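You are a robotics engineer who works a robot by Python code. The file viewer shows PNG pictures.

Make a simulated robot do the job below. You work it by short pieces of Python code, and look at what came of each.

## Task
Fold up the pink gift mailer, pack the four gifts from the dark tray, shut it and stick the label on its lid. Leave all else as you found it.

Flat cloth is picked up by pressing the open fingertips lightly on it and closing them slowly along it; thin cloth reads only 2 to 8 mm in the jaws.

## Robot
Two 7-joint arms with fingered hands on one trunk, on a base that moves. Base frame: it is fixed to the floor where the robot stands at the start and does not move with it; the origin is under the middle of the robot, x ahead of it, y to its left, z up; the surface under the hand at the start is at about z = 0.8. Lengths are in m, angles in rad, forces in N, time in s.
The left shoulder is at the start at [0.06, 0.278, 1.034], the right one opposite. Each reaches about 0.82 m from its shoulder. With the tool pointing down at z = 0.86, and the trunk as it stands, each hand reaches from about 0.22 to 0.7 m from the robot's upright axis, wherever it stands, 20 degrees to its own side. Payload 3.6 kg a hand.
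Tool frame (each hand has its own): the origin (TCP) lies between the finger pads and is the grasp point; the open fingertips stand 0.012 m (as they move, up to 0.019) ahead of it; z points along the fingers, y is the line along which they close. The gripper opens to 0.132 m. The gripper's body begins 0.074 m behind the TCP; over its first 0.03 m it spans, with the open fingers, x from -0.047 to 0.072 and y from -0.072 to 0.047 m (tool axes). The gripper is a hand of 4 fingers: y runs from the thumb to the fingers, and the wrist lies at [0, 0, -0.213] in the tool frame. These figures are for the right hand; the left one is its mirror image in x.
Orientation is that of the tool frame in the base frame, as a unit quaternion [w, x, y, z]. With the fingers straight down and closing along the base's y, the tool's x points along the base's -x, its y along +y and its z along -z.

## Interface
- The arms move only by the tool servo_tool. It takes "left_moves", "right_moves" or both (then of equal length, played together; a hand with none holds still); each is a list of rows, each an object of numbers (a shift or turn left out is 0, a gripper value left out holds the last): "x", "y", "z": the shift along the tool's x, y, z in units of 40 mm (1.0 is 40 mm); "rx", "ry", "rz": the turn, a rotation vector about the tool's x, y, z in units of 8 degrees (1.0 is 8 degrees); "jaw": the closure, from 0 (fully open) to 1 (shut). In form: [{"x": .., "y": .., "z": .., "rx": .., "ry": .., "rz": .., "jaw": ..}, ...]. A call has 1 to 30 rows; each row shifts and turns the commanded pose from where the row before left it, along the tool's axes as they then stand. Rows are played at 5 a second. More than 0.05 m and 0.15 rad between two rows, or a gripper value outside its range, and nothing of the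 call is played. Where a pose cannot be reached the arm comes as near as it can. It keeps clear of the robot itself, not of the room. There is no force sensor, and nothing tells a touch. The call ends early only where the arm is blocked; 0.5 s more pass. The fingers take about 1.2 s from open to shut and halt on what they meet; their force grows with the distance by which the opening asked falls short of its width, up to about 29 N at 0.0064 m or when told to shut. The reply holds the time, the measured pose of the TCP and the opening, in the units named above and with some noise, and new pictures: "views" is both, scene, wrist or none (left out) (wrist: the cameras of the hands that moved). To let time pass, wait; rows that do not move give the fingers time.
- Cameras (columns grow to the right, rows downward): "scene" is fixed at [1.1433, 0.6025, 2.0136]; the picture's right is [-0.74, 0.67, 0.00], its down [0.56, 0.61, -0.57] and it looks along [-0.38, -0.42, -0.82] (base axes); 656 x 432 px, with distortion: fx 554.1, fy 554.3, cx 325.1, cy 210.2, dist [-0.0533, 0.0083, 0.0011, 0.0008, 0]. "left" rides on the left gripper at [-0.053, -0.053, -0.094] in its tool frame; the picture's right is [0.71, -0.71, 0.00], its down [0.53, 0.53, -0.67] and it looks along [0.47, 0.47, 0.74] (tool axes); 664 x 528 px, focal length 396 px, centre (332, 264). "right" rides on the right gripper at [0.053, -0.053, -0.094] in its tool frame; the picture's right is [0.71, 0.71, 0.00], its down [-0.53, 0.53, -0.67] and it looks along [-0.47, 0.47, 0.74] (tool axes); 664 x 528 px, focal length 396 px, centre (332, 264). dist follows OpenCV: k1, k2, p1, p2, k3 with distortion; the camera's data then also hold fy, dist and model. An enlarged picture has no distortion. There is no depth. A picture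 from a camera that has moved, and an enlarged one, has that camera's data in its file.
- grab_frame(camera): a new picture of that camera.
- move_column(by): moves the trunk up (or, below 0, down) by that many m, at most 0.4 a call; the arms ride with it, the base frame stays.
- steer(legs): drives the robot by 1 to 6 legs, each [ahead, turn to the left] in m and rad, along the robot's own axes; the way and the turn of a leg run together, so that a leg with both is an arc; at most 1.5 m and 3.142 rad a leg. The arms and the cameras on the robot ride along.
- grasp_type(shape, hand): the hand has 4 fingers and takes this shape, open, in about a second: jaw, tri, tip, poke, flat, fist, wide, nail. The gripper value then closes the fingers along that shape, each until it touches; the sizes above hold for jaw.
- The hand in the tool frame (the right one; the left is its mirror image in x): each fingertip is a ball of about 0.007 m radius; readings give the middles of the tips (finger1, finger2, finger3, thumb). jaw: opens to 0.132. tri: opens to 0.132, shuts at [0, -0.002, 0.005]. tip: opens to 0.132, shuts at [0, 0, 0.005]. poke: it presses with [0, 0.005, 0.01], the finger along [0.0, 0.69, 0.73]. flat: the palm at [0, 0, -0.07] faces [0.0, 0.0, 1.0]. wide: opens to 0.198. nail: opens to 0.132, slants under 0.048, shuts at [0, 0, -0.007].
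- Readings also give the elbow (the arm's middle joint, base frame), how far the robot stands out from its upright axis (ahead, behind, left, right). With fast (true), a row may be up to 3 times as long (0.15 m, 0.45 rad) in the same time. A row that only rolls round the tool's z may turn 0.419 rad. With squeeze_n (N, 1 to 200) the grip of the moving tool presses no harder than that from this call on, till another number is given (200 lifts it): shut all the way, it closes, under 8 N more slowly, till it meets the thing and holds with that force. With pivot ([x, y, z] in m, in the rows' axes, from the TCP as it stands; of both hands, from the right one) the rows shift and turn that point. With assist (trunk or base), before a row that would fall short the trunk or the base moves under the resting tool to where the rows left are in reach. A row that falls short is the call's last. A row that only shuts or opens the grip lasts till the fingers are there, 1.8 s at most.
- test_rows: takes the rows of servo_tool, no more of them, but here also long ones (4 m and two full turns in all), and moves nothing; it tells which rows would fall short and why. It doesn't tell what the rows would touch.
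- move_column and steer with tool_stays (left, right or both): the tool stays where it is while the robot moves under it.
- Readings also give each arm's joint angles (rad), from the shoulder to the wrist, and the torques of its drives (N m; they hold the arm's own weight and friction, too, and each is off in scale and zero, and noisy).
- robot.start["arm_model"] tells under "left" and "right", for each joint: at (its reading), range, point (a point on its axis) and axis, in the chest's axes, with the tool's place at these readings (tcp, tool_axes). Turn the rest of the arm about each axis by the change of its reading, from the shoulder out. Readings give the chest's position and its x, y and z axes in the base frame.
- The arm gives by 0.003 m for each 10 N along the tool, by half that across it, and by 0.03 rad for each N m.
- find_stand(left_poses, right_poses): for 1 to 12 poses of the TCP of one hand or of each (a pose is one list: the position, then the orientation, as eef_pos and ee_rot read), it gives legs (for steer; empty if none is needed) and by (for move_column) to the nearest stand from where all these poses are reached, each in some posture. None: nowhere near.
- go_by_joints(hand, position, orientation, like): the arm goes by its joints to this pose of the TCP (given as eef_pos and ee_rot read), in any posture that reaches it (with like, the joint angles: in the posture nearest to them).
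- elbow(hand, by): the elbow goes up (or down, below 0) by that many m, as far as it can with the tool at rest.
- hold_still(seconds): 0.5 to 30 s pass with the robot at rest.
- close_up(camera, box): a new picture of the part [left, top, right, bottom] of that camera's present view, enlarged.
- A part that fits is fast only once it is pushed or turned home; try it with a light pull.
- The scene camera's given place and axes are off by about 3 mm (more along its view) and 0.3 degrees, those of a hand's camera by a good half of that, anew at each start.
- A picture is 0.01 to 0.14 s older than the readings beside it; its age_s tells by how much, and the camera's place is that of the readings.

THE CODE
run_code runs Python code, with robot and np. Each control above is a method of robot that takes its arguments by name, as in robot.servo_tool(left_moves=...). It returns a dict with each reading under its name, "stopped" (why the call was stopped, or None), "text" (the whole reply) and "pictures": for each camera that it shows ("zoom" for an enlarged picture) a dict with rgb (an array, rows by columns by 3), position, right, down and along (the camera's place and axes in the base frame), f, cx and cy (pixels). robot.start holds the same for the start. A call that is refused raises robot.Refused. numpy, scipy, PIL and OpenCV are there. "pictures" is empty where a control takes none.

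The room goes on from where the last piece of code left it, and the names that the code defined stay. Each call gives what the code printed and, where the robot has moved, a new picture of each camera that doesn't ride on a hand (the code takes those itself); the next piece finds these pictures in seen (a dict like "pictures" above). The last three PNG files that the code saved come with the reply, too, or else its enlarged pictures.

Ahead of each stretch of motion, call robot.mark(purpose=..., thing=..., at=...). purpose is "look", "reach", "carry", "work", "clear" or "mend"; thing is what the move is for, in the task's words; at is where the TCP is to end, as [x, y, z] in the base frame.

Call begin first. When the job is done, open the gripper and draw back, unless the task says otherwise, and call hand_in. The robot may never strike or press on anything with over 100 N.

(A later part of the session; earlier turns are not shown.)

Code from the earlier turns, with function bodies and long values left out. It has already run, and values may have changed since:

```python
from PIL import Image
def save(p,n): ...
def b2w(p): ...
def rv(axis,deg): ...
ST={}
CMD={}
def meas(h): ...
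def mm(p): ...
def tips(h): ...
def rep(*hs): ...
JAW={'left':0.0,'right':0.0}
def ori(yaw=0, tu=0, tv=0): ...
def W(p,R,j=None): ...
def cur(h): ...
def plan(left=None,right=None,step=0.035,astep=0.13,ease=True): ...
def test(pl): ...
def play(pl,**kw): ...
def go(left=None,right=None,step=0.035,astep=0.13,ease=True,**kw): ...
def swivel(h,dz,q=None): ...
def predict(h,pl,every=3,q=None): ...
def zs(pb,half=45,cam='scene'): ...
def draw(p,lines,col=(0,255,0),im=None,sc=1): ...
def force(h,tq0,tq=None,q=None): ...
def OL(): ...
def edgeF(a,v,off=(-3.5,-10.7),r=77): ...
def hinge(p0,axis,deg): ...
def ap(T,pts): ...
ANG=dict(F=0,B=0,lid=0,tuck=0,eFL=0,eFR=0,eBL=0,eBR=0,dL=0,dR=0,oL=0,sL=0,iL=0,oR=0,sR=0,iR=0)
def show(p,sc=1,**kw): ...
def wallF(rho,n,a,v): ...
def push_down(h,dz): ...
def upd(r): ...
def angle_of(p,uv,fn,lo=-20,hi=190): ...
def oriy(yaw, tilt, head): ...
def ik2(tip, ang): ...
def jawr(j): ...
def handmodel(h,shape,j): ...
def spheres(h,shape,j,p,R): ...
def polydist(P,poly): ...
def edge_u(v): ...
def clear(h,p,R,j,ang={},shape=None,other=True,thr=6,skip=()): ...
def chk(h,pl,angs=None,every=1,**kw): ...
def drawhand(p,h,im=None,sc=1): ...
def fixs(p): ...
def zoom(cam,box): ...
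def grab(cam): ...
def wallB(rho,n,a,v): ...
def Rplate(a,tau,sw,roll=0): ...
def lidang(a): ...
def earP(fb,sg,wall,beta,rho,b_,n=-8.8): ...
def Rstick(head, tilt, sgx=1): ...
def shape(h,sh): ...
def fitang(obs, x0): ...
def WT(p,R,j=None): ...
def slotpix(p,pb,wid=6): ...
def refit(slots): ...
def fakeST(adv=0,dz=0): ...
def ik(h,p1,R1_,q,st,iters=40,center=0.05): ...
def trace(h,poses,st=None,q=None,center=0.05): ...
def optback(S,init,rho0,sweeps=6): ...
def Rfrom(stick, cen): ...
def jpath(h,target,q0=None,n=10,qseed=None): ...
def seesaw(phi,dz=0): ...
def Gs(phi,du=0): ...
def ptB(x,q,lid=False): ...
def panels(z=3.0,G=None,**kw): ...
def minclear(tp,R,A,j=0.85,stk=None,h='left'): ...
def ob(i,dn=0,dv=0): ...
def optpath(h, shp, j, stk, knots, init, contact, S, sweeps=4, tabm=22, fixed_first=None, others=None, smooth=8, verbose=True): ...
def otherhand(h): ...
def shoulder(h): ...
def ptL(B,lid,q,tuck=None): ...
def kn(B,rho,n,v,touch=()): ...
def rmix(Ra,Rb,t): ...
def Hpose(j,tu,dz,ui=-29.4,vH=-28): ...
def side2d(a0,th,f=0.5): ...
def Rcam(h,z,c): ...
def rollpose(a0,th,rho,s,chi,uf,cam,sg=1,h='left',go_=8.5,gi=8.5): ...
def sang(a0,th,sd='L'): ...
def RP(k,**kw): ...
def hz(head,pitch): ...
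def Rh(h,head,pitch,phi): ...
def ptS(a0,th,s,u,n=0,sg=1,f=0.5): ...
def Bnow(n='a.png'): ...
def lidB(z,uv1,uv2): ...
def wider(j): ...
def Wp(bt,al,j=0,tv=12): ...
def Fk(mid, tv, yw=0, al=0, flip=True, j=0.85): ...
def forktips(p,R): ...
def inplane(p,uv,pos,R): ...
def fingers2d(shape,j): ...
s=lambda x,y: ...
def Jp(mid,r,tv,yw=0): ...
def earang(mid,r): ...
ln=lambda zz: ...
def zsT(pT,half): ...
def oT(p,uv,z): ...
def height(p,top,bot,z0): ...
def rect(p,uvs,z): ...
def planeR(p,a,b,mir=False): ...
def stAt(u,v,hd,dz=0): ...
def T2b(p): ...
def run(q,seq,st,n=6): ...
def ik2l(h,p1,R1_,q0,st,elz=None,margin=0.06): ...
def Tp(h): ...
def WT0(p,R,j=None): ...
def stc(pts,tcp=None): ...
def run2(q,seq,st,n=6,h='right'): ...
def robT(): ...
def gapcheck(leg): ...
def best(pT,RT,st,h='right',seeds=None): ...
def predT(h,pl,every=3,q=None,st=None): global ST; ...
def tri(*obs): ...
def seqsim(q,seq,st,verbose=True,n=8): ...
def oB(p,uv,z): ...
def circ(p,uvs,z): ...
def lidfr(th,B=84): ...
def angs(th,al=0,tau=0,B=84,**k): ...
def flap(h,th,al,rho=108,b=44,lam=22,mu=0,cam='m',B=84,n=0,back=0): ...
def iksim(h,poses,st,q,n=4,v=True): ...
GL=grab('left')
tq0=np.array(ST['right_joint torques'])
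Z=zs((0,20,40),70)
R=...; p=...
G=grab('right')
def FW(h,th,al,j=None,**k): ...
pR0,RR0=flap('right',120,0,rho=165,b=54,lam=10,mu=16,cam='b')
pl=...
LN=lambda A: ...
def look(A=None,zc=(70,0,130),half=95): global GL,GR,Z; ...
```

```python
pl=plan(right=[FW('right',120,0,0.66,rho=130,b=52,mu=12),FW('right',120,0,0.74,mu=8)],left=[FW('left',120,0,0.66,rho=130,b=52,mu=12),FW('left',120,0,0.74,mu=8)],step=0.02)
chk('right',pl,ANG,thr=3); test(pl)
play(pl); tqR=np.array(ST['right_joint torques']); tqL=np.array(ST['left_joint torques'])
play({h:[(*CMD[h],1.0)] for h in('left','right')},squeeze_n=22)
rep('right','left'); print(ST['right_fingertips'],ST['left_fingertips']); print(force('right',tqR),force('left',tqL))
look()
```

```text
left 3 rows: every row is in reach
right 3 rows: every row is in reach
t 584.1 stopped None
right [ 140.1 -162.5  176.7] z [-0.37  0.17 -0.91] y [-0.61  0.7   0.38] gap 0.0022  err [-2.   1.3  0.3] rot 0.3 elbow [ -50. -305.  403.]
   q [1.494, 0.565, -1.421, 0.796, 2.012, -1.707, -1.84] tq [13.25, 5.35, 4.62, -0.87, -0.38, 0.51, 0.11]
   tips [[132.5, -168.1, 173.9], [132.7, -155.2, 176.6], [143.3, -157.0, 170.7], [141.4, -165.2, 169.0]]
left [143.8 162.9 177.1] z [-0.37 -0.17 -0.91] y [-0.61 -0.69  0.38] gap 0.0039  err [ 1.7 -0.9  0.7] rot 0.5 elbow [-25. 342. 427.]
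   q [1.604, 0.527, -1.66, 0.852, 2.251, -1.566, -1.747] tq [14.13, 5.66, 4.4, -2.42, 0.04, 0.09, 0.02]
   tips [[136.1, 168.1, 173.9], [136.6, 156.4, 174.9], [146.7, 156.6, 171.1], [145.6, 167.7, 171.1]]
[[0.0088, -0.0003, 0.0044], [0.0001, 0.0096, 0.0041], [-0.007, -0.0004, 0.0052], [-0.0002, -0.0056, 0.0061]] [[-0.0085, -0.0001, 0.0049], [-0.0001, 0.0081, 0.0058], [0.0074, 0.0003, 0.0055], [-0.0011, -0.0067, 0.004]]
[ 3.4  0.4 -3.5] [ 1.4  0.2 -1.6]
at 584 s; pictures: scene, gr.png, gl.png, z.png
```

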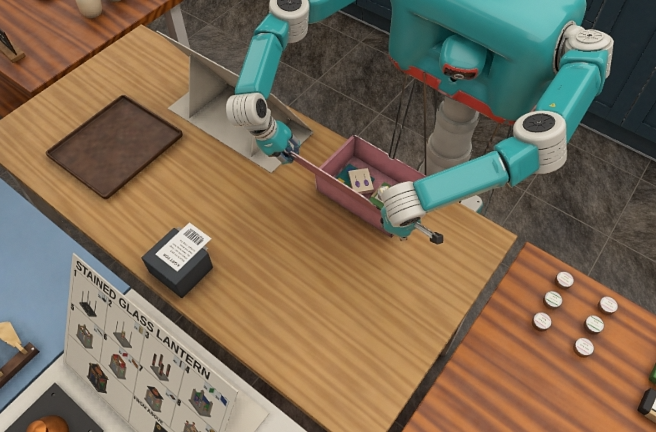

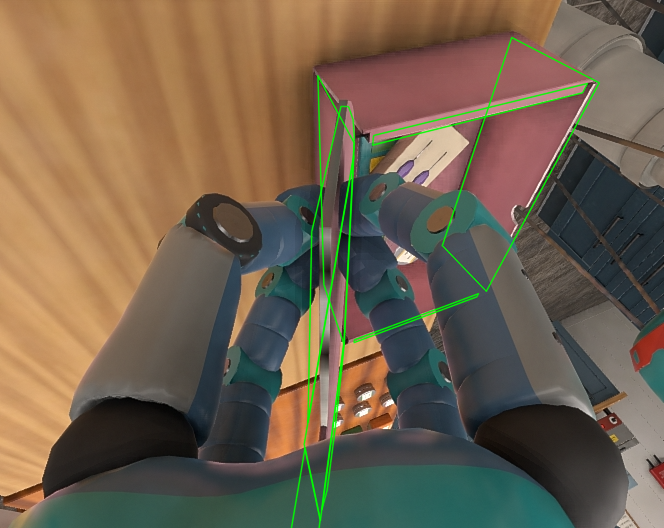

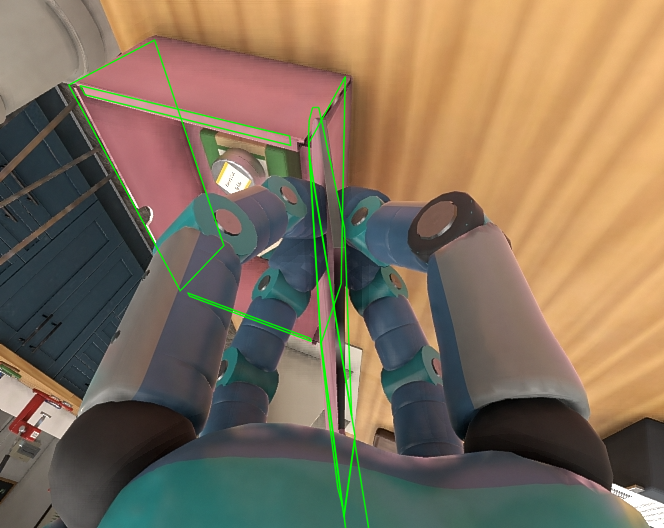

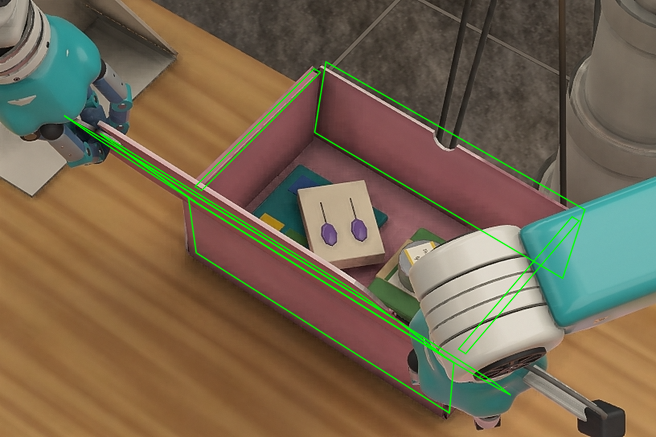

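```python
robot.mark(purpose='work',thing="fold the mailer lid's dust flaps in",at=list(map(float,FW('right',104,102,lam=4)[0])))
def flaprows(keys,ns,j=1.0,**kw):
    K=np.array(keys,float); out={'left':[],'right':[]}
    for a,b,n in zip(K[:-1],K[1:],ns):
        for t in np.linspace(0,1,n+1)[1:]:
            th,al,mu,lam=a+(b-a)*t
            for h in out: out[h].append(FW(h,th,al,j,mu=mu,lam=lam,**kw))
    return out
pl=flaprows([(120,0,8,10),(118,20,4,10),(114,50,0,8)],[4,5]); test(pl)
play(pl); rep('right','left'); print(force('right',tqR),force('left',tqL))
look(angs(114,50))
```

```text
left 9 rows: every row is in reach
right 9 rows: every row is in reach
t 586.2 stopped None
right [  96.2 -145.5  198.5] z [-0.3   0.09 -0.95] y [0.11 0.99 0.06] gap 0.0021  err [-0.7  0.1  1.3] rot 0.2 elbow [ -61. -348.  445.]
   q [1.578, 0.728, -1.511, 1.257, 2.03, -1.56, -0.705] tq [13.17, 3.97, 8.54, -0.85, 0.54, -0.03, 0.03]
   tips [[87.9, -144.4, 196.3], [95.1, -137.2, 194.4], [101.9, -146.8, 192.5], [93.9, -150.6, 192.3]]
left [ 98.2 146.7 197.9] z [-0.31 -0.09 -0.95] y [ 0.11 -0.99  0.06] gap 0.0039  err [1.3 1.2 0.7] rot 0.1 elbow [-34. 357. 490.]
   q [1.784, 0.628, -1.841, 1.253, 2.316, -1.354, -0.682] tq [13.58, 4.15, 6.06, -2.47, 0.46, -0.02, 0.01]
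   tips [[89.4, 145.3, 195.7], [97.2, 138.2, 192.9], [103.5, 146.6, 190.4], [95.2, 152.9, 194.1]]
[0.2 3.5 0.9] [-0.1 -2.1 -1.4]
at 586 s; pictures: scene, gr.png, gl.png, z.png
```

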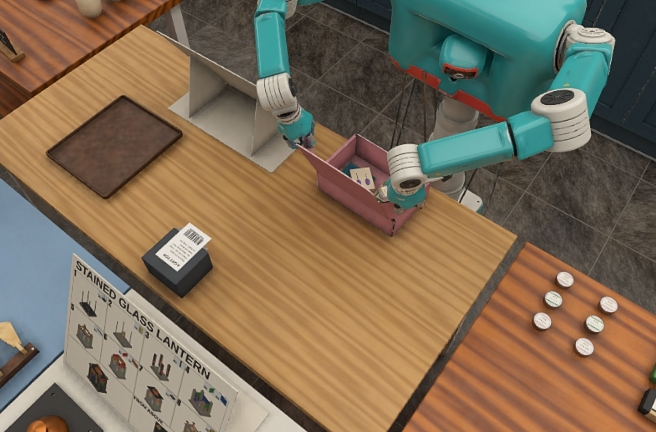

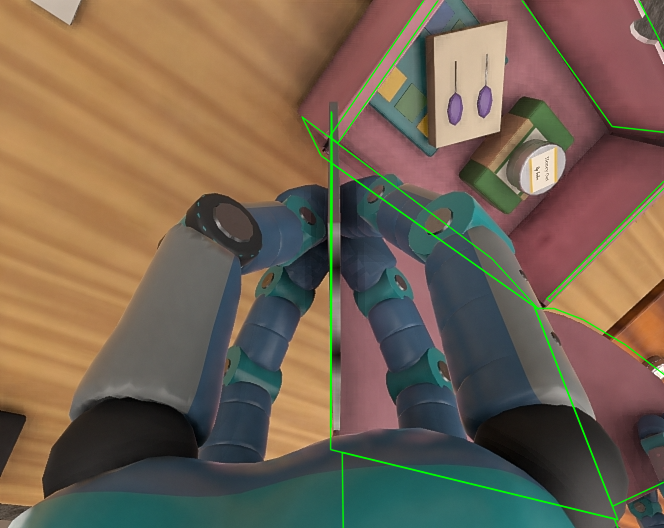

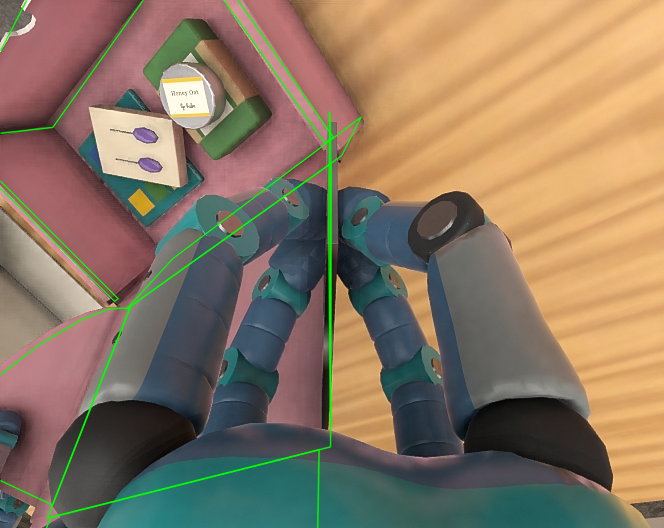

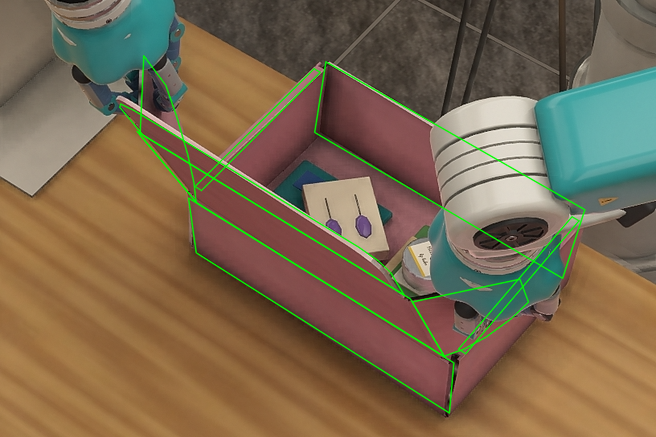

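```python
pl=flaprows([(114,50,0,8),(104,92,0,5),(95,101,0,4),(82,101,0,4)],[7,2,3]); test(pl)
play(pl); rep('right','left'); print(force('right',tqR),force('left',tqL))
look(angs(82,101),zc=(40,0,120))
```

```text
left 12 rows: every row is in reach
right 12 rows: every row is in reach
t 589.1 stopped None
right [  19.4 -104.5  183.9] z [ 0.21 -0.01 -0.98] y [0.81 0.56 0.16] gap 0.0016  err [-3.4 -1.1  0.8] rot 0.2 elbow [ -82. -356.  520.]
   q [1.827, 0.84, -1.766, 2.061, 1.513, -1.117, 0.965] tq [9.58, 1.11, 7.37, -0.72, -0.37, 1.43, -0.1]
   tips [[16.5, -98.5, 178.4], [26.6, -99.7, 180.3], [24.7, -109.8, 180.2], [16.2, -107.9, 177.0]]
left [ 21.8 103.8 183.7] z [ 0.21  0.01 -0.98] y [ 0.81 -0.56  0.17] gap 0.004  err [-1.   0.4  0.6] rot 0.2 elbow [-100.  262.  619.]
   q [2.334, 0.435, -2.29, 1.96, 1.977, -0.564, 0.963] tq [8.58, 4.72, 2.32, -2.54, -0.03, 0.56, -0.03]
   tips [[18.9, 97.3, 178.0], [29.6, 99.3, 181.1], [27.3, 109.8, 179.3], [16.6, 106.6, 178.5]]
[  4.6  10.1 -12.1] [  8.7  -2.5 -18.8]
at 589 s; pictures: scene, gr.png, gl.png, z.png
```

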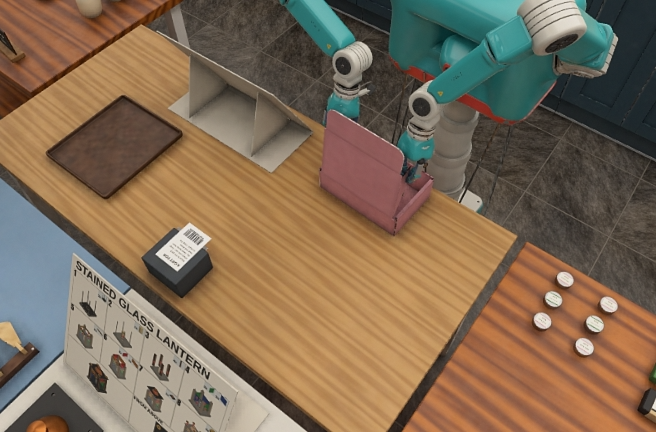

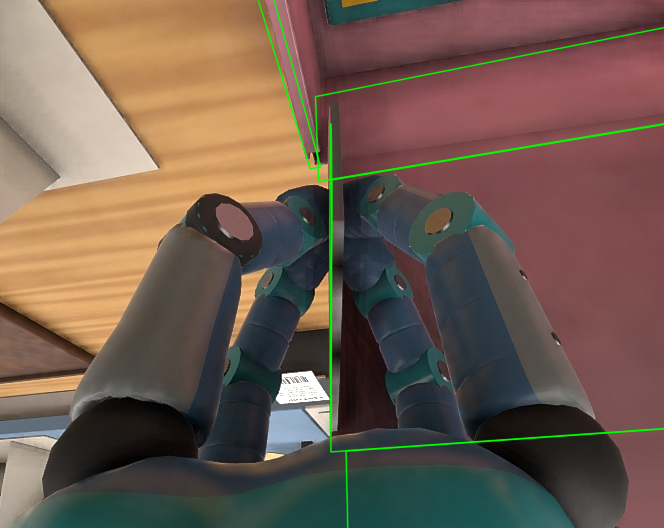

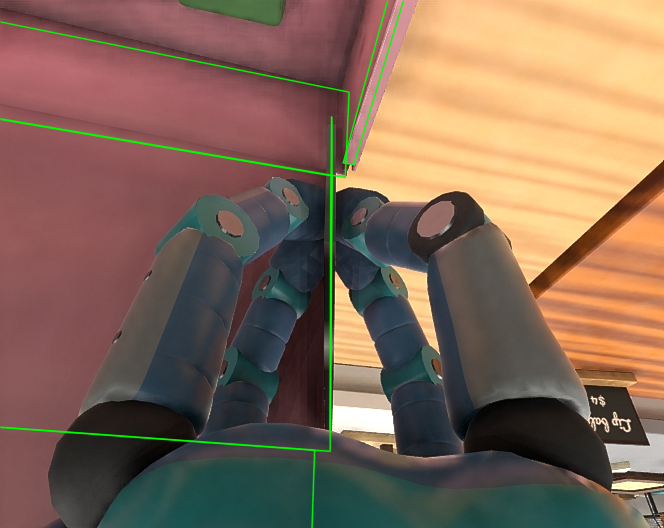

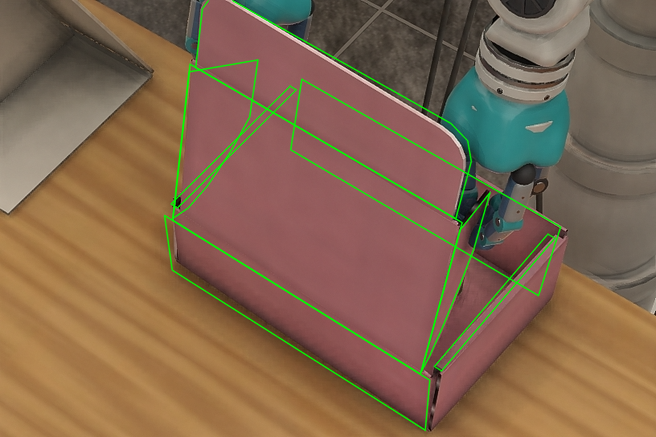

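```python
pl=flaprows([(82,101,0,4),(68,101,0,4),(53,99,0,4)],[4,4]); test(pl); predict('left',pl,3); predict('right',pl,3)
ql=swivel('left',-0.08); print(ql.round(2)); predict('left',pl,3,q=ql)
Z=zs((75,113,85),25); save(Z,'z.png')
a=zoom('left',[270,90,400,220]); save(a,'gl.png'); a=zoom('right',[265,90,395,220]); save(a,'gr.png')
```

```text
left 8 rows: every row is in reach
right 8 rows: every row is in reach
0 [ 17. 103. 179.] elbow [-115.  235.  629.] q [ 2.4   0.35 -2.35  2.01  1.88 -0.46  1.13] err 0 stand 396
3 [ -0. 103. 164.] elbow [-160.  158.  632.] q [ 2.55  0.1  -2.45  2.15  1.15 -0.33  2.07] err 0 stand 407
6 [-15. 105. 146.] elbow [-134.  153.  600.] q [ 2.42  0.07 -2.33  2.26  0.89 -0.77  2.35] err 0 stand 420
7 [-19. 105. 139.] elbow [-132.  140.  585.] q [ 2.4   0.01 -2.32  2.27  0.85 -0.88  2.43] err 0 stand 423
0 [  17. -103.  179.] elbow [ -82. -355.  516.] q [ 1.82  0.84 -1.79  2.12  1.4  -1.1   1.07] err 0 stand 214
3 [  -0. -103.  164.] elbow [ -76. -347.  507.] q [ 1.8   0.8  -1.85  2.29  1.06 -1.17  1.39] err 0 stand 220
6 [ -15. -105.  146.] elbow [ -61. -327.  477.] q [ 1.73  0.7  -1.93  2.41  0.71 -1.38  1.65] err 0 stand 209
7 [ -19. -105.  139.] elbow [ -56. -318.  463.] q [ 1.7   0.66 -1.96  2.43  0.61 -1.47  1.71] err 0 stand 201
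[ 1.96  0.65 -1.85  1.97  1.6  -1.03  1.11]
0 [ 17. 103. 179.] elbow [-51. 342. 544.] q [ 1.97  0.63 -1.88  2.03  1.5  -1.01  1.23] err 0 stand 396
3 [ -0. 103. 164.] elbow [-49. 316. 544.] q [ 1.99  0.55 -1.94  2.18  1.19 -1.07  1.59] err 0 stand 407
6 [-15. 105. 146.] elbow [-43. 278. 522.] q [ 1.96  0.41 -2.    2.28  0.91 -1.27  1.89] err 0 stand 420
7 [-19. 105. 139.] elbow [-41. 263. 510.] q [ 1.94  0.35 -2.03  2.29  0.84 -1.36  1.97] err 0 stand 423
at 589 s; pictures: scene, z.png, gl.png, gr.png
```

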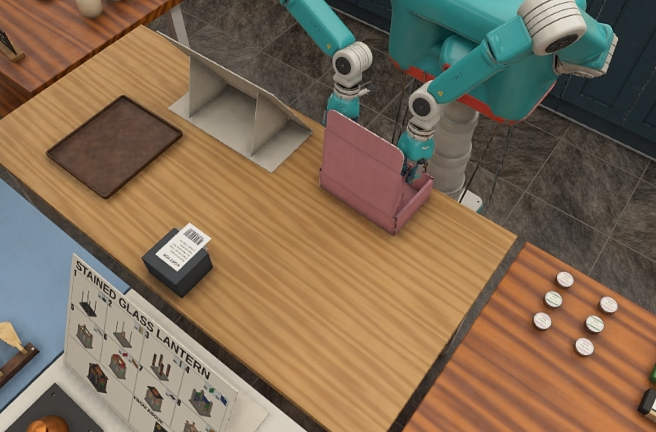

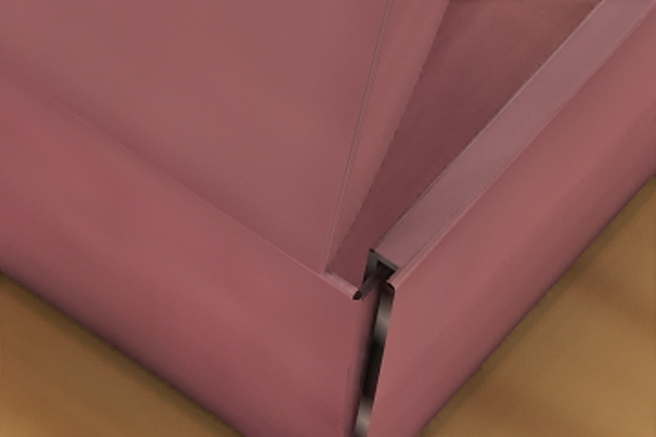

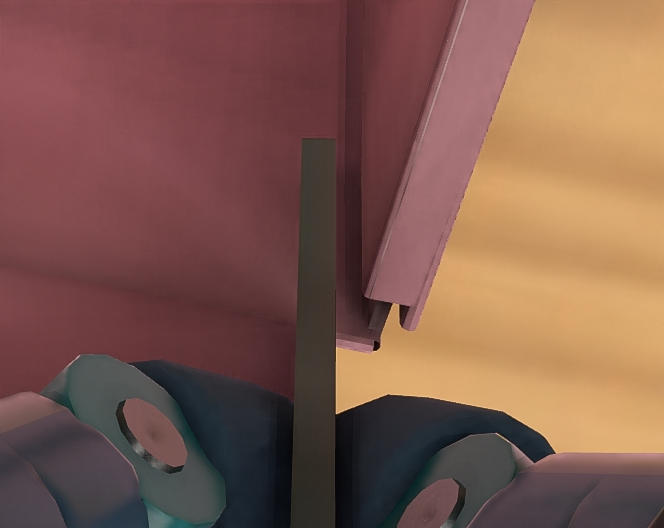

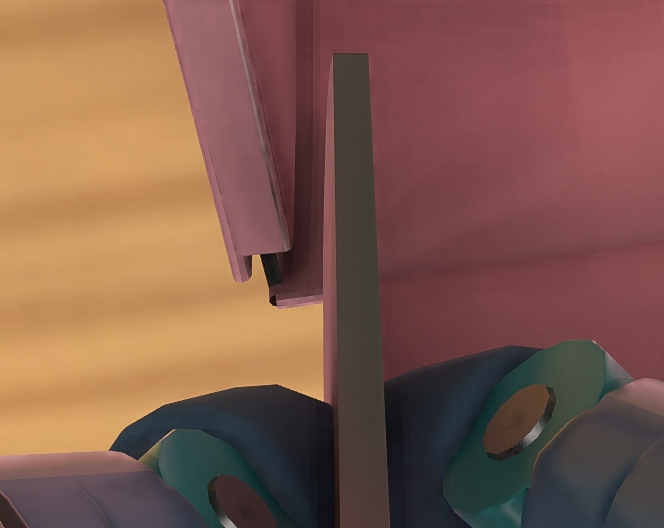

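```python
robot.mark(purpose='work',thing="swing the mailer's lid forward, dust flaps inside",at=list(map(float,FW('right',53,99,lam=4)[0])))
upd(robot.elbow(hand='left',by=-0.09)); print(ST['stopped'],mm(ST['left_elbow']),mm(meas('left')[0])-cur('left')[0],ST['left_finger_gap'])
play(pl); rep('right','left')
look(angs(53,99),zc=(10,0,120))
```

```text
None [-46.4 355.7 526.7] [-0.9 -0.2  0.4] 0.004
t 592.5 stopped None
right [ -21.8 -104.9  140.6] z [ 0.66 -0.01 -0.75] y [0.62 0.59 0.53] gap 0.0018  err [-2.6  0.2  1.8] rot 0.1 elbow [ -54. -317.  467.]
   q [1.726, 0.646, -1.97, 2.442, 0.623, -1.47, 1.733] tq [7.51, 1.55, 4.61, 1.22, -0.27, 0.86, 0.04]
   tips [[-21.8, -99.0, 134.2], [-13.9, -99.9, 140.9], [-15.3, -110.0, 140.0], [-21.2, -108.4, 133.1]]
left [-18.1 105.8 136.1] z [ 0.66  0.01 -0.75] y [ 0.61 -0.59  0.53] gap 0.0041  err [ 1.2  0.7 -2.7] rot 0.4 elbow [-35. 280. 494.]
   q [1.876, 0.389, -1.981, 2.3, 0.817, -1.419, 1.923] tq [9.74, 3.9, 5.44, -0.31, -0.37, 0.08, -0.21]
   tips [[-18.6, 98.8, 129.9], [-11.0, 101.0, 136.5], [-11.0, 111.6, 135.0], [-20.0, 108.8, 129.1]]
at 593 s; pictures: scene, gr.png, gl.png, z.png
```

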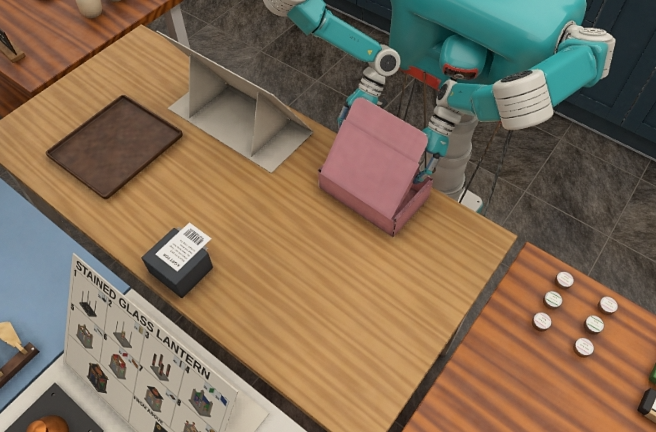

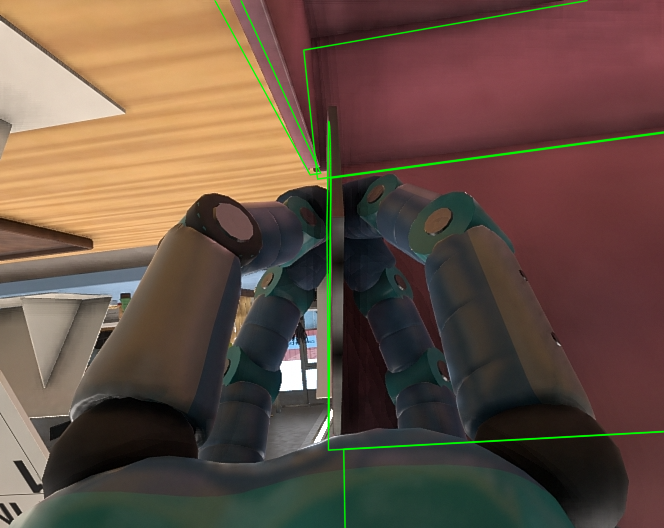

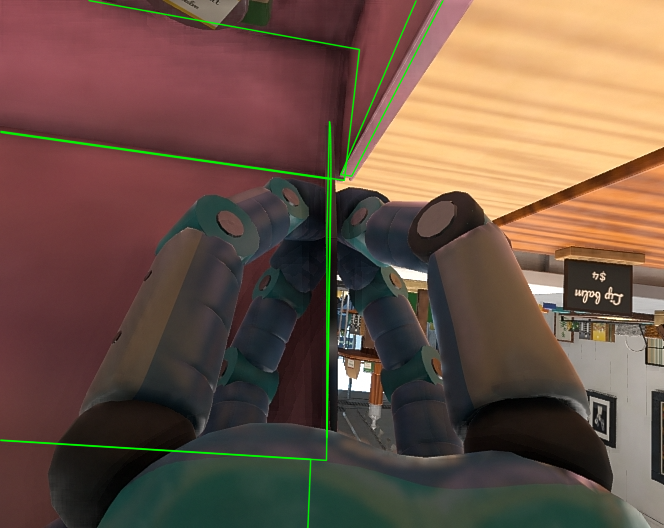

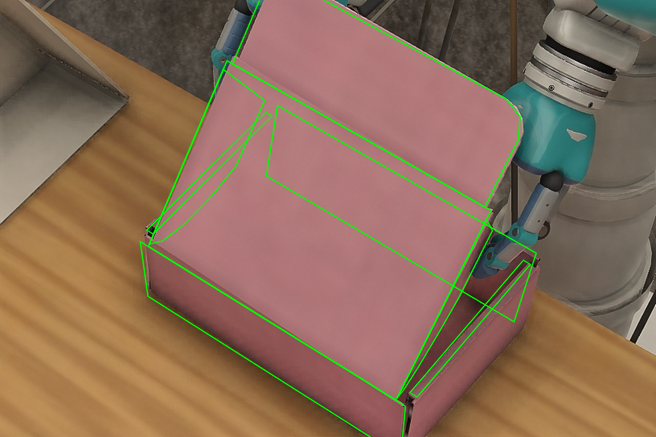

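```python
A53=angs(54,89,B=85)
def relpath(h):
    sg=1 if h=='left' else -1
    p0,R0=flap(h,53,89,rho=106,b=50,lam=4,cam='b'); p0=p0+[0,-1.5,0]
    w=p0-213*R0[:,2]; R1=rv([0,1,0],13)@R0; p1=w+213*R1[:,2]
    R2=rv([0,1,0],22)@R0; p2=np.array([-55,sg*168,124.])
    return (p0,R0),(p1,R1),(p2,R2)
rp=relpath('right'); lp=relpath('left'); print(rp[1][0],rp[1][1][:,2])
RB=Rcam('left',(0,-0.64,-0.77),(0,1,0))
for ub in (128,132,136): print(ub,clear('left',(ub,-10,36),RB,0.6,A53,other=False,thr=10))
RP0=Rcam('right',(0.2,0,-0.98),(0,-1,0))
RLm=Rcam('left',(0.25,-0.2,-0.95),(-0.7,0.7,0))
wl=[W(*lp[0],1.0),W(*lp[0],0.78),W(*lp[1],0.78),W(*lp[2],0.78),W((40,200,125),RLm,0.7),W((150,150,100),rmix(RLm,RB,0.7),0.6),W((150,20,55),RB,0.6)]
wr=[W(*rp[0],1.0),W(*rp[0],0.78),W(*rp[1],0.78),W(*rp[2],0.78),W((-50,-172,200),rmix(rp[2][1],RP0,0.3),0.9),W((-40,-150,292),rmix(rp[2][1],RP0,0.7),1.0),W((-30,-40,300),RP0,1.0),W((-28,10,290),RP0,1.0)]
pl1=plan(left=wl[:4],right=wr[:4],step=0.02); chk('right',pl1,A53,thr=5); chk('left',pl1,A53,thr=5)
C0=dict(CMD);J0=dict(JAW)
pla=plan(left=wl,step=0.03); plb=plan(right=wr,step=0.03)
predict('left',pla,3); predict('right',plb,3); test(pla); test(plb); chk('left',pla,A53,thr=8); chk('right',plb,A53,thr=8)
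```

```text
[ -59.48398061 -115.37870741  111.09575024] [ 0.46946186  0.00121742 -0.88295191]
128 {'B:f1m': -2.2, 'B:body': 4.8, 'B:f1d': 8.1, 'B:f1p': -1.0, 'B:f0m': 0.6, 'B:f0p': -2.9, 'lid:body': 4.6, 'lid:f1m': -2.5, 'lid:f0p': 4.3, 'lid:f1p': -2.5, 'table:f3T': 9.5, 'table:f0T': 9.5}
132 {'B:f1m': 1.4, 'B:body': 8.5, 'B:f1p': 1.3, 'B:f0m': 4.5, 'B:f0p': 1.1, 'lid:body': 8.0, 'lid:f1m': 1.3, 'lid:f0p': 7.8, 'lid:f1p': 0.8, 'table:f3T': 9.5, 'table:f0T': 9.5}
136 {'B:f0m': 8.5, 'B:f1m': 5.3, 'B:f0p': 5.0, 'B:f1p': 4.3, 'lid:f1m': 5.1, 'lid:f1p': 4.0, 'table:f3T': 9.5, 'table:f0T': 9.5}
0 [ -19. -109.  139.] {'dR:f3d': -7.2, 'dR:f0T': 1.9, 'dR:f1d': 3.4, 'dR:f2T': -8.6, 'dR:f3T': -7.9, 'dR:f2d': -5.4, 'dR:f2m': 0.7, 'dR:f3m': -2.4, 'dR:f1T': 0.8}
1 [ -20. -115.  138.] {'dR:f3d': 0.6, 'dR:f1m': 3.1, 'dR:f0T': -5.4, 'dR:f1d': -2.5, 'dR:f2T': -2.3, 'dR:f3T': -2.3, 'dR:f2d': 0.6, 'dR:f0m': 3.1, 'dR:f0d': -2.5, 'dR:f1T': -5.4}
2 [ -20. -115.  138.] {'dR:f0d': 4.5, 'dR:f1T': 2.0, 'dR:f0T': 2.0, 'dR:f1d': 4.5}
6 [ -58. -132.  115.] {'dR:f1T': 4.6, 'dR:f1m': -3.1, 'dR:f1d': -1.4}
7 [ -57. -150.  120.] {'dR:f1m': -0.2, 'dR:f1p': 1.5}
0 [-19. 108. 139.] {'dL:f3d': -8.2, 'dL:f0T': 2.9, 'dL:f1d': 4.4, 'dL:f2T': -8.0, 'dL:f3T': -6.9, 'dL:f2d': -6.4, 'dL:f2m': -0.3, 'dL:f3m': -3.4, 'dL:f1T': 1.8}
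1 [-20. 112. 138.] {'dL:f3d': -2.1, 'dL:f0T': -2.0, 'dL:f1d': 0.9, 'dL:f2T': -5.0, 'dL:f3m': 3.4, 'dL:f3T': -5.0, 'dL:f2d': -2.1, 'dL:f2m': 3.4, 'dL:f0d': 0.9, 'dL:f1T': -2.0}
2 [-20. 112. 138.] {'dL:f3d': 4.8, 'dL:f2d': 4.8, 'dL:f2T': 2.4, 'dL:f3T': 2.4}
3 [-30. 112. 132.] {'dL:f2T': 4.7}
4 [-45. 112. 121.] {'dL:f2T': 4.4}
6 [-58. 131. 116.] {'dL:f1T': 4.3, 'dL:f1m': -2.6, 'dL:f1d': -1.4}
7 [-56. 149. 120.] {'dL:f1m': -0.6, 'dL:f1p': 1.3}
0 [-19. 108. 139.] elbow [-36. 278. 498.] q [ 1.89  0.39 -2.    2.31  0.82 -1.4   1.87] err 0 stand 427
3 [-36. 112. 128.] elbow [-37. 281. 501.] q [ 1.9   0.4  -2.01  2.33  0.85 -1.32  1.76] err 0 stand 433
6 [-55. 165. 123.] elbow [-46. 360. 522.] q [ 1.91  0.66 -2.06  2.39  1.01 -1.04  1.5 ] err 0 stand 471
9 [-11. 183. 124.] elbow [-62. 396. 542.] q [ 1.96  0.79 -2.2   2.3   0.98 -0.76  1.  ] err 0 stand 491
12 [ 35. 198. 125.] elbow [-73. 393. 566.] q [ 2.06  0.79 -2.4   2.14  1.13 -0.4   0.42] err 0 stand 511
15 [100. 173. 111.] elbow [-58. 330. 560.] q [ 2.08  0.57 -2.57  1.81  0.99  0.17  0.34] err 42 stand 496
18 [150. 129.  93.] elbow [-34. 330. 493.] q [ 1.87  0.51 -2.54  1.41  0.6   0.46  0.47] err 0 stand 511
21 [150.  48.  65.] elbow [-26. 285. 442.] q [ 1.75  0.33 -2.46  1.17  0.58  0.54  0.45] err 0 stand 447
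23 [150.  20.  55.] elbow [-27. 266. 420.] q [ 1.71  0.25 -2.45  1.06  0.57  0.59  0.46] err 0 stand 426
0 [ -19. -109.  139.] elbow [ -57. -316.  472.] q [ 1.74  0.66 -2.    2.44  0.61 -1.44  1.68] err 0 stand 205
3 [ -37. -115.  126.] elbow [ -59. -320.  478.] q [ 1.76  0.67 -2.03  2.46  0.65 -1.34  1.57] err 0 stand 209
6 [ -55. -168.  127.] elbow [ -98. -386.  518.] q [ 1.85  0.93 -2.11  2.46  0.93 -0.99  1.23] err 0 stand 216
9 [ -51. -171.  188.] elbow [-139. -389.  586.] q [ 2.12  1.03 -2.18  2.47  1.22 -0.85  0.67] err 0 stand 240
12 [ -45. -161.  245.] elbow [-173. -385.  627.] q [ 2.32  1.06 -2.17  2.42  1.59 -0.83  0.03] err 0 stand 270
15 [ -39. -136.  293.] elbow [-182. -374.  642.] q [ 2.38  1.05 -2.06  2.31  1.87 -0.93 -0.51] err 0 stand 308
18 [-31. -49. 299.] elbow [-143. -296.  643.] q [ 2.34  0.77 -1.89  2.1   1.99 -1.   -0.8 ] err 0 stand 352
21 [-28.  10. 290.] elbow [-126. -239.  634.] q [ 2.32  0.58 -1.84  1.95  2.02 -1.   -0.79] err 0 stand 374
21 [-28.  10. 290.] elbow [-126. -239.  634.] q [ 2.32  0.58 -1.84  1.95  2.02 -1.   -0.79] err 0 stand 374
left 24 rows: every row is in reach
right 22 rows: every row is in reach
0 [-19. 108. 139.] {'dL:f3d': -8.1, 'dL:f0T': 2.8, 'dL:f1d': 4.3, 'dL:f2T': -8.1, 'dL:f3m': -3.3, 'dL:f3T': -7.0, 'dL:f2p': 7.4, 'dL:f2d': -6.3, 'dL:f2m': -0.2, 'dL:f0d': 6.1, 'dL:f1T': 1.7}
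1 [-20. 112. 138.] {'dL:f3d': -2.1, 'dL:f1m': 6.4, 'dL:f0T': -2.0, 'dL:f1d': 0.9, 'dL:f2T': -5.0, 'dL:f3m': 3.4, 'dL:f3T': -5.0, 'dL:f2d': -2.1, 'dL:f0m': 6.4, 'dL:f2m': 3.4, 'dL:f0d': 0.9, 'dL:f1T': -2.0}
2 [-20. 112. 138.] {'dL:f3d': 5.3, 'dL:f0T': 5.9, 'dL:f2T': 2.9, 'dL:f3T': 2.9, 'dL:f2d': 5.3, 'dL:f1T': 5.9}
3 [-36. 112. 128.] {'dL:f2d': 6.9, 'dL:f2T': 4.6}
5 [-58. 137. 117.] {'dL:f1T': 5.4, 'dL:f1m': -7.9, 'dL:f1p': 4.6, 'dL:f1d': -2.5}
0 [ -19. -109.  139.] {'dR:f3d': -6.9, 'dR:f0T': 1.7, 'dR:f1d': 3.2, 'dR:f2T': -8.4, 'dR:f3m': -2.2, 'dR:f3T': -8.1, 'dR:f2d': -5.2, 'dR:f2m': 0.9, 'dR:f0d': 5.0, 'dR:f1T': 0.6}
1 [ -20. -115.  138.] {'dR:f3d': 1.4, 'dR:f1m': 3.8, 'dR:f0T': -4.4, 'dR:f1d': -1.6, 'dR:f2T': -1.4, 'dR:f3m': 6.8, 'dR:f3T': -1.4, 'dR:f2d': 1.4, 'dR:f0m': 3.8, 'dR:f2m': 6.8, 'dR:f0d': -1.6, 'dR:f1T': -4.4}
2 [ -20. -115.  138.] {'dR:f2T': 6.3, 'dR:f0T': 3.3, 'dR:f1d': 5.6, 'dR:f3T': 6.3, 'dR:f0d': 5.6, 'dR:f1T': 3.3}
3 [ -37. -115.  126.] {'dR:f1T': 5.3, 'dR:f2T': 7.5, 'dR:f1d': 7.5}
5 [ -57. -143.  118.] {'dR:f1m': -5.4, 'dR:f1p': 1.8, 'dR:f1d': 1.4}
at 593 s; pictures: scene
```

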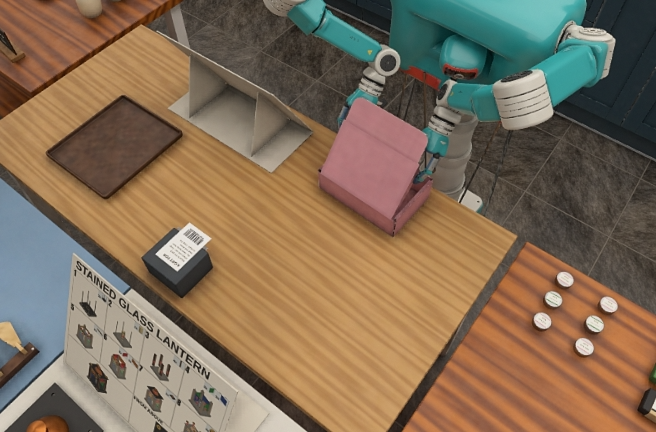

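```python
def relpath(h):
    sg=1 if h=='left' else -1
    p0,R0=flap(h,53,89,rho=106,b=50,lam=4,cam='b'); p0=p0+[0,-1.5,0]
    R1=rv([0,1,0],15)@R0; p1=np.array([-66,p0[1],113.])
    R15=rv([0,1,0],21)@R0; p15=np.array([-76,sg*135,114.])
    R2=rv([0,1,0],28)@R0; p2=np.array([-74,sg*172,122.])
    return (p0,R0),(p1,R1),(p15,R15),(p2,R2)
rp=relpath('right'); lp=relpath('left')
RLm=Rcam('left',(-0.02,0.0,-1),(-0.7,0.7,0))
RB=Rcam('left',(-0.03,-0.60,-0.8),(0,1,0))
RBm=Rcam('left',(-0.1,-0.3,-0.95),(-0.1,1,0))
wl=[W(*lp[0],1.0),W(*lp[0],0.8)]+[W(*x,0.8) for x in lp[1:]]+[W((40,195,110),RLm,0.7),W((148,150,75),RBm,0.6),W((146,20,48),RB,0.6)]
wr=[W(*rp[0],1.0),W(*rp[0],0.8)]+[W(*x,0.8) for x in rp[1:]]+[W((-52,-175,200),rmix(rp[3][1],RP0,0.3),0.9),W((-40,-155,296),rmix(rp[3][1],RP0,0.7),1.0),W((-30,-40,305),RP0,1.0),W((-28,10,295),RP0,1.0)]
pla=plan(left=wl,step=0.02); plb=plan(right=wr,step=0.02)
predict('left',pla,3); predict('right',plb,3); test(pla); test(plb)
for h,p_ in(('left',pla),('right',plb)): chk(h,{h:p_[h][3:]},A53,thr=7)
```

```text
0 [-19. 108. 139.] elbow [-36. 278. 498.] q [ 1.89  0.39 -2.    2.31  0.82 -1.4   1.87] err 0 stand 427
3 [-34. 112. 130.] elbow [-37. 281. 503.] q [ 1.91  0.4  -2.01  2.33  0.85 -1.32  1.76] err 0 stand 433
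6 [-74. 131. 114.] elbow [-36. 317. 503.] q [ 1.87  0.51 -1.99  2.37  1.01 -1.13  1.62] err 0 stand 448
9 [-60. 175. 120.] elbow [-52. 380. 530.] q [ 1.92  0.73 -2.08  2.35  1.19 -0.89  1.21] err 0 stand 474
12 [ -7. 186. 115.] elbow [-57. 388. 537.] q [ 1.95  0.76 -2.17  2.1   1.55 -0.72  0.39] err 0 stand 465
15 [ 45. 193. 108.] elbow [-48. 396. 507.] q [ 1.84  0.76 -2.09  1.82  1.85 -0.84 -0.38] err 0 stand 460
18 [ 96. 172.  92.] elbow [-39. 404. 458.] q [ 1.66  0.74 -1.94  1.57  1.96 -0.85 -0.94] err 0 stand 469
21 [146. 151.  76.] elbow [-32. 387. 398.] q [ 1.48  0.63 -1.74  1.18  2.1  -0.99 -1.57] err 0 stand 483
24 [147.  96.  64.] elbow [-30. 370. 372.] q [ 1.42  0.56 -1.67  1.14  2.12 -0.88 -1.65] err 0 stand 456
27 [146.  40.  52.] elbow [-32. 349. 342.] q [ 1.34  0.46 -1.59  1.07  2.14 -0.78 -1.75] err 0 stand 428
29 [146.  20.  48.] elbow [-34. 339. 330.] q [ 1.31  0.42 -1.56  1.03  2.15 -0.76 -1.8 ] err 0 stand 418
0 [ -19. -109.  139.] elbow [ -57. -316.  472.] q [ 1.74  0.66 -2.    2.44  0.61 -1.44  1.68] err 0 stand 205
3 [ -34. -115.  130.] elbow [ -60. -320.  481.] q [ 1.76  0.68 -2.03  2.46  0.65 -1.35  1.57] err 0 stand 211
6 [ -76. -135.  114.] elbow [ -73. -350.  492.] q [ 1.78  0.78 -2.04  2.48  0.88 -1.12  1.41] err 0 stand 217
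9 [ -69. -173.  141.] elbow [-111. -390.  540.] q [ 1.93  0.98 -2.13  2.46  1.14 -0.91  0.99] err 0 stand 221
12 [ -53. -175.  196.] elbow [-145. -394.  589.] q [ 2.14  1.05 -2.15  2.43  1.42 -0.86  0.44] err 0 stand 236
15 [ -46. -164.  252.] elbow [-171. -394.  618.] q [ 2.27  1.09 -2.09  2.37  1.7  -0.92 -0.1 ] err 0 stand 271
18 [ -39. -143.  297.] elbow [-179. -386.  631.] q [ 2.33  1.08 -1.99  2.29  1.89 -1.02 -0.53] err 0 stand 308
21 [-34. -86. 301.] elbow [-151. -336.  636.] q [ 2.31  0.9  -1.89  2.18  1.94 -1.03 -0.68] err 0 stand 335
24 [-30. -29. 303.] elbow [-131. -284.  634.] q [ 2.29  0.73 -1.81  2.04  1.98 -1.06 -0.81] err 0 stand 361
27 [-28.  10. 295.] elbow [-121. -246.  628.] q [ 2.29  0.6  -1.79  1.95  2.   -1.05 -0.78] err 0 stand 373
27 [-28.  10. 295.] elbow [-121. -246.  628.] q [ 2.29  0.6  -1.79  1.95  2.   -1.05 -0.78] err 0 stand 373
left 30 rows: every row is in reach
right 28 rows: every row is in reach
0 [-34. 112. 130.] {'dL:f2d': 6.1, 'dL:f2T': 3.7}
1 [-51. 112. 121.] {'dL:f2d': 5.8, 'dL:f2T': 3.9}
0 [ -34. -115.  130.] {'dR:f1T': 4.3, 'dR:f2T': 6.7, 'dR:f1d': 6.6}
1 [ -51. -115.  121.] {'dR:f1T': 5.3, 'dR:f2T': 7.0}
at 593 s; pictures: scene
```

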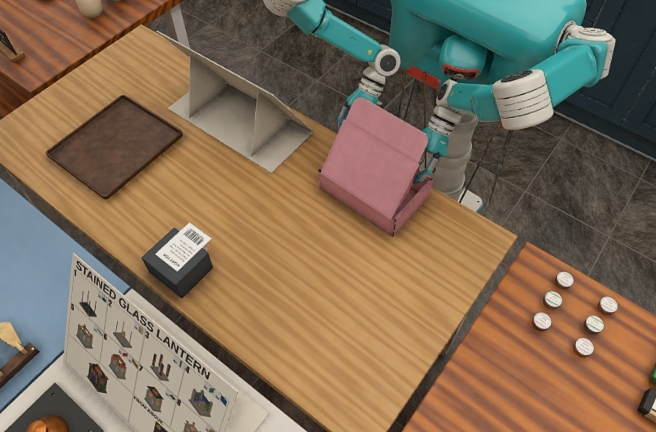

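```python
robot.mark(purpose='clear',thing="the mailer lid's dust flaps",at=list(map(float,b2w(rp[3][0]/1000))))
def mid(h,w,t): 
    p,R=CMD[h]; return (p+(w[0]-p)*t,rmix(R,w[1],t),1.0)
play({'left':[mid('left',wl[0],0.5),wl[0],wl[1],wl[1]],'right':[mid('right',wr[0],0.5),wr[0],wr[1],wr[1]]})
rep('right','left')
look(A53,zc=(10,0,130))
```

```text
t 594.6 stopped None
right [ -20.4 -116.6  139. ] z [ 0.66 -0.   -0.75] y [0.52 0.72 0.45] gap 0.03  err [-0.7 -1.2  0.6] rot 0.4 elbow [ -59. -316.  480.]
   q [1.761, 0.667, -2.039, 2.463, 0.585, -1.422, 1.59] tq [8.9, 3.55, 5.06, 1.46, -0.42, -0.2, 0.03]
   tips [[-27.0, -102.8, 125.9], [-6.6, -102.2, 144.3], [-3.2, -133.4, 146.6], [-28.1, -131.6, 125.8]]
left [-17.5 110.3 136.6] z [ 0.66 -0.01 -0.75] y [ 0.52 -0.72  0.46] gap 0.0293  err [ 2.2 -2.1 -1.8] rot 0.4 elbow [-36. 275. 501.]
   q [1.911, 0.389, -2.025, 2.316, 0.796, -1.377, 1.78] tq [9.69, 5.32, 4.09, 0.32, -0.15, -0.15, -0.05]
   tips [[-25.3, 95.8, 123.6], [-3.7, 95.6, 141.9], [-1.3, 126.4, 143.6], [-24.9, 125.8, 123.4]]
at 595 s; pictures: scene, gr.png, gl.png, z.png
```

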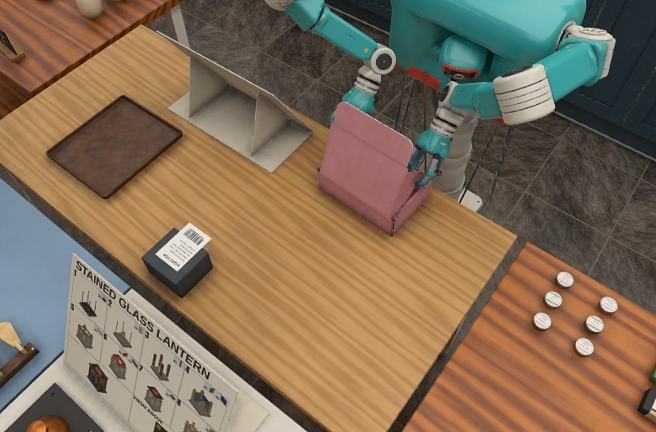

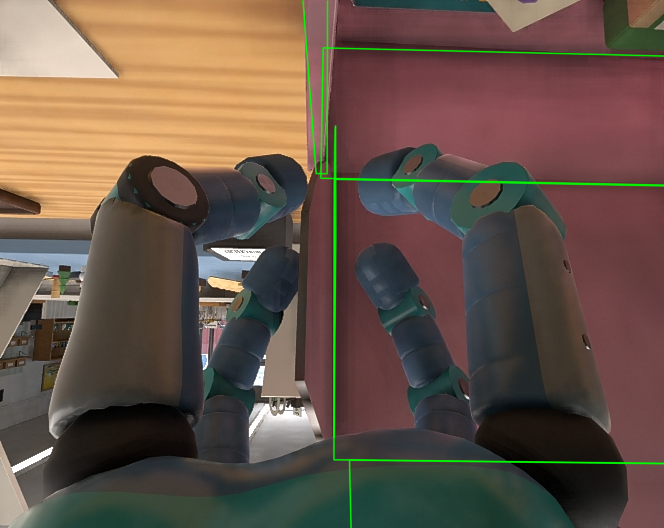

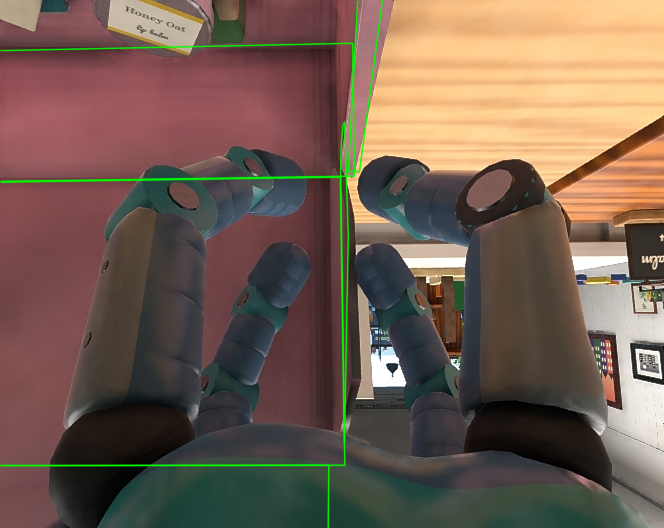

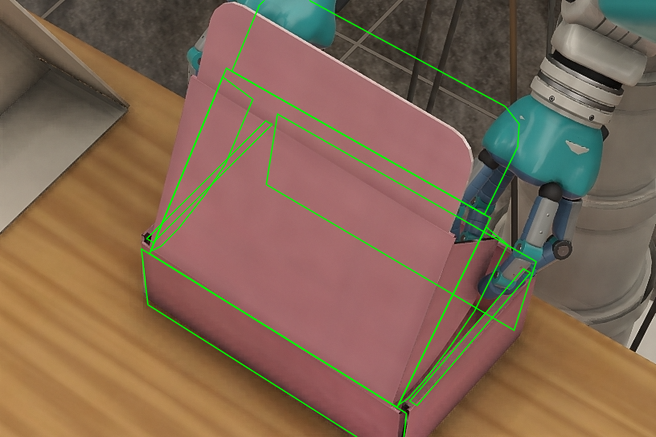

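```python
print(fitang([(Z,(454,232),lambda x:ptL(x[0],180-x[1]-x[0],(313,113,0))+[x[2],x[3],0]),(Z,(189,76),lambda x:ptL(x[0],180-x[1]-x[0],(313,-113,0))+[x[2],x[3],0]),(Z,(396,406),lambda x:ptL(x[0],180-x[1]-x[0],(158,113,0))+[x[2],x[3],0]),(Z,(152,243),lambda x:ptL(x[0],180-x[1]-x[0],(158,-113,0))+[x[2],x[3],0])],[85,65,0,0]))
Z1=zs((45,113,100),28); save(Z1,'z.png')
a=zoom('left',[290,100,410,260]); save(a,'gl.png'); a=zoom('right',[255,100,375,260]); save(a,'gr.png')
```

```text
(array([ 81.9,  73.3, -10.3,  -3. ]), array([ 2.8,  0. , -1.7,  1.3,  0.8, -5.6, -2.2,  4.5]))
at 595 s; pictures: z.png, gl.png, gr.png
```

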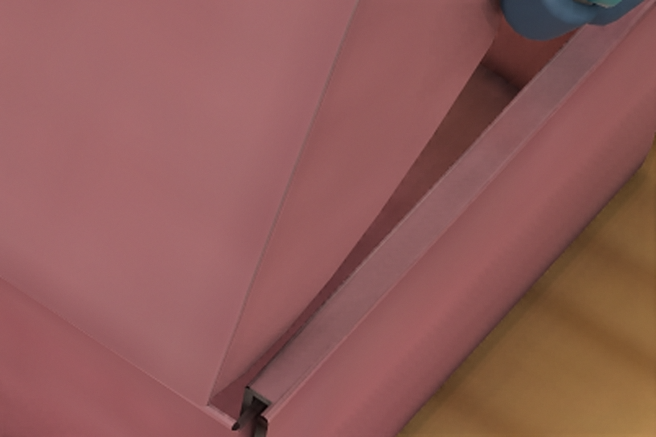

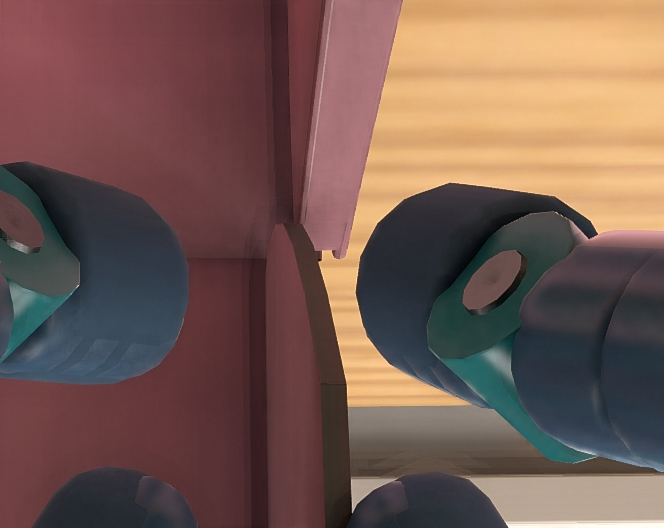

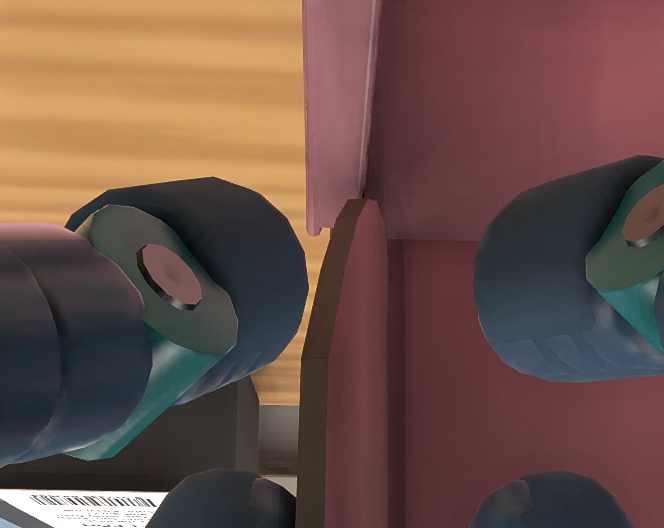

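```python
robot.mark(purpose='mend',thing='grip the dust flaps again after the lid sprang back',at=list(map(float,FW('left',70,87,lam=4)[0])))
p,R=cur('right'); pr=p+np.array([0.76,0,0.65])*9+[0,-1,0]
play({'right':[W(pr,R,1.0),W(pr,R,1.0)]}); print(ST['right_finger_gap'],tips('right').tolist())
pl=plan(left=[FW('left',62,87,0.8,lam=4,B=85),FW('left',70,87,0.8,lam=4,B=85)],step=0.012); play(pl); print(tips('left').tolist())
look(angs(70,85,B=85),zc=(10,0,130))
```

```text
0.0126 [[-16.4, -108.2, 135.0], [-4.8, -108.5, 144.9], [1.8, -131.1, 149.5], [-15.1, -124.4, 134.8]]
[[-9.9, 100.1, 153.9], [16.2, 98.9, 165.0], [16.7, 126.1, 165.3], [-8.6, 130.0, 154.1]]
at 598 s; pictures: scene, gr.png, gl.png, z.png
```

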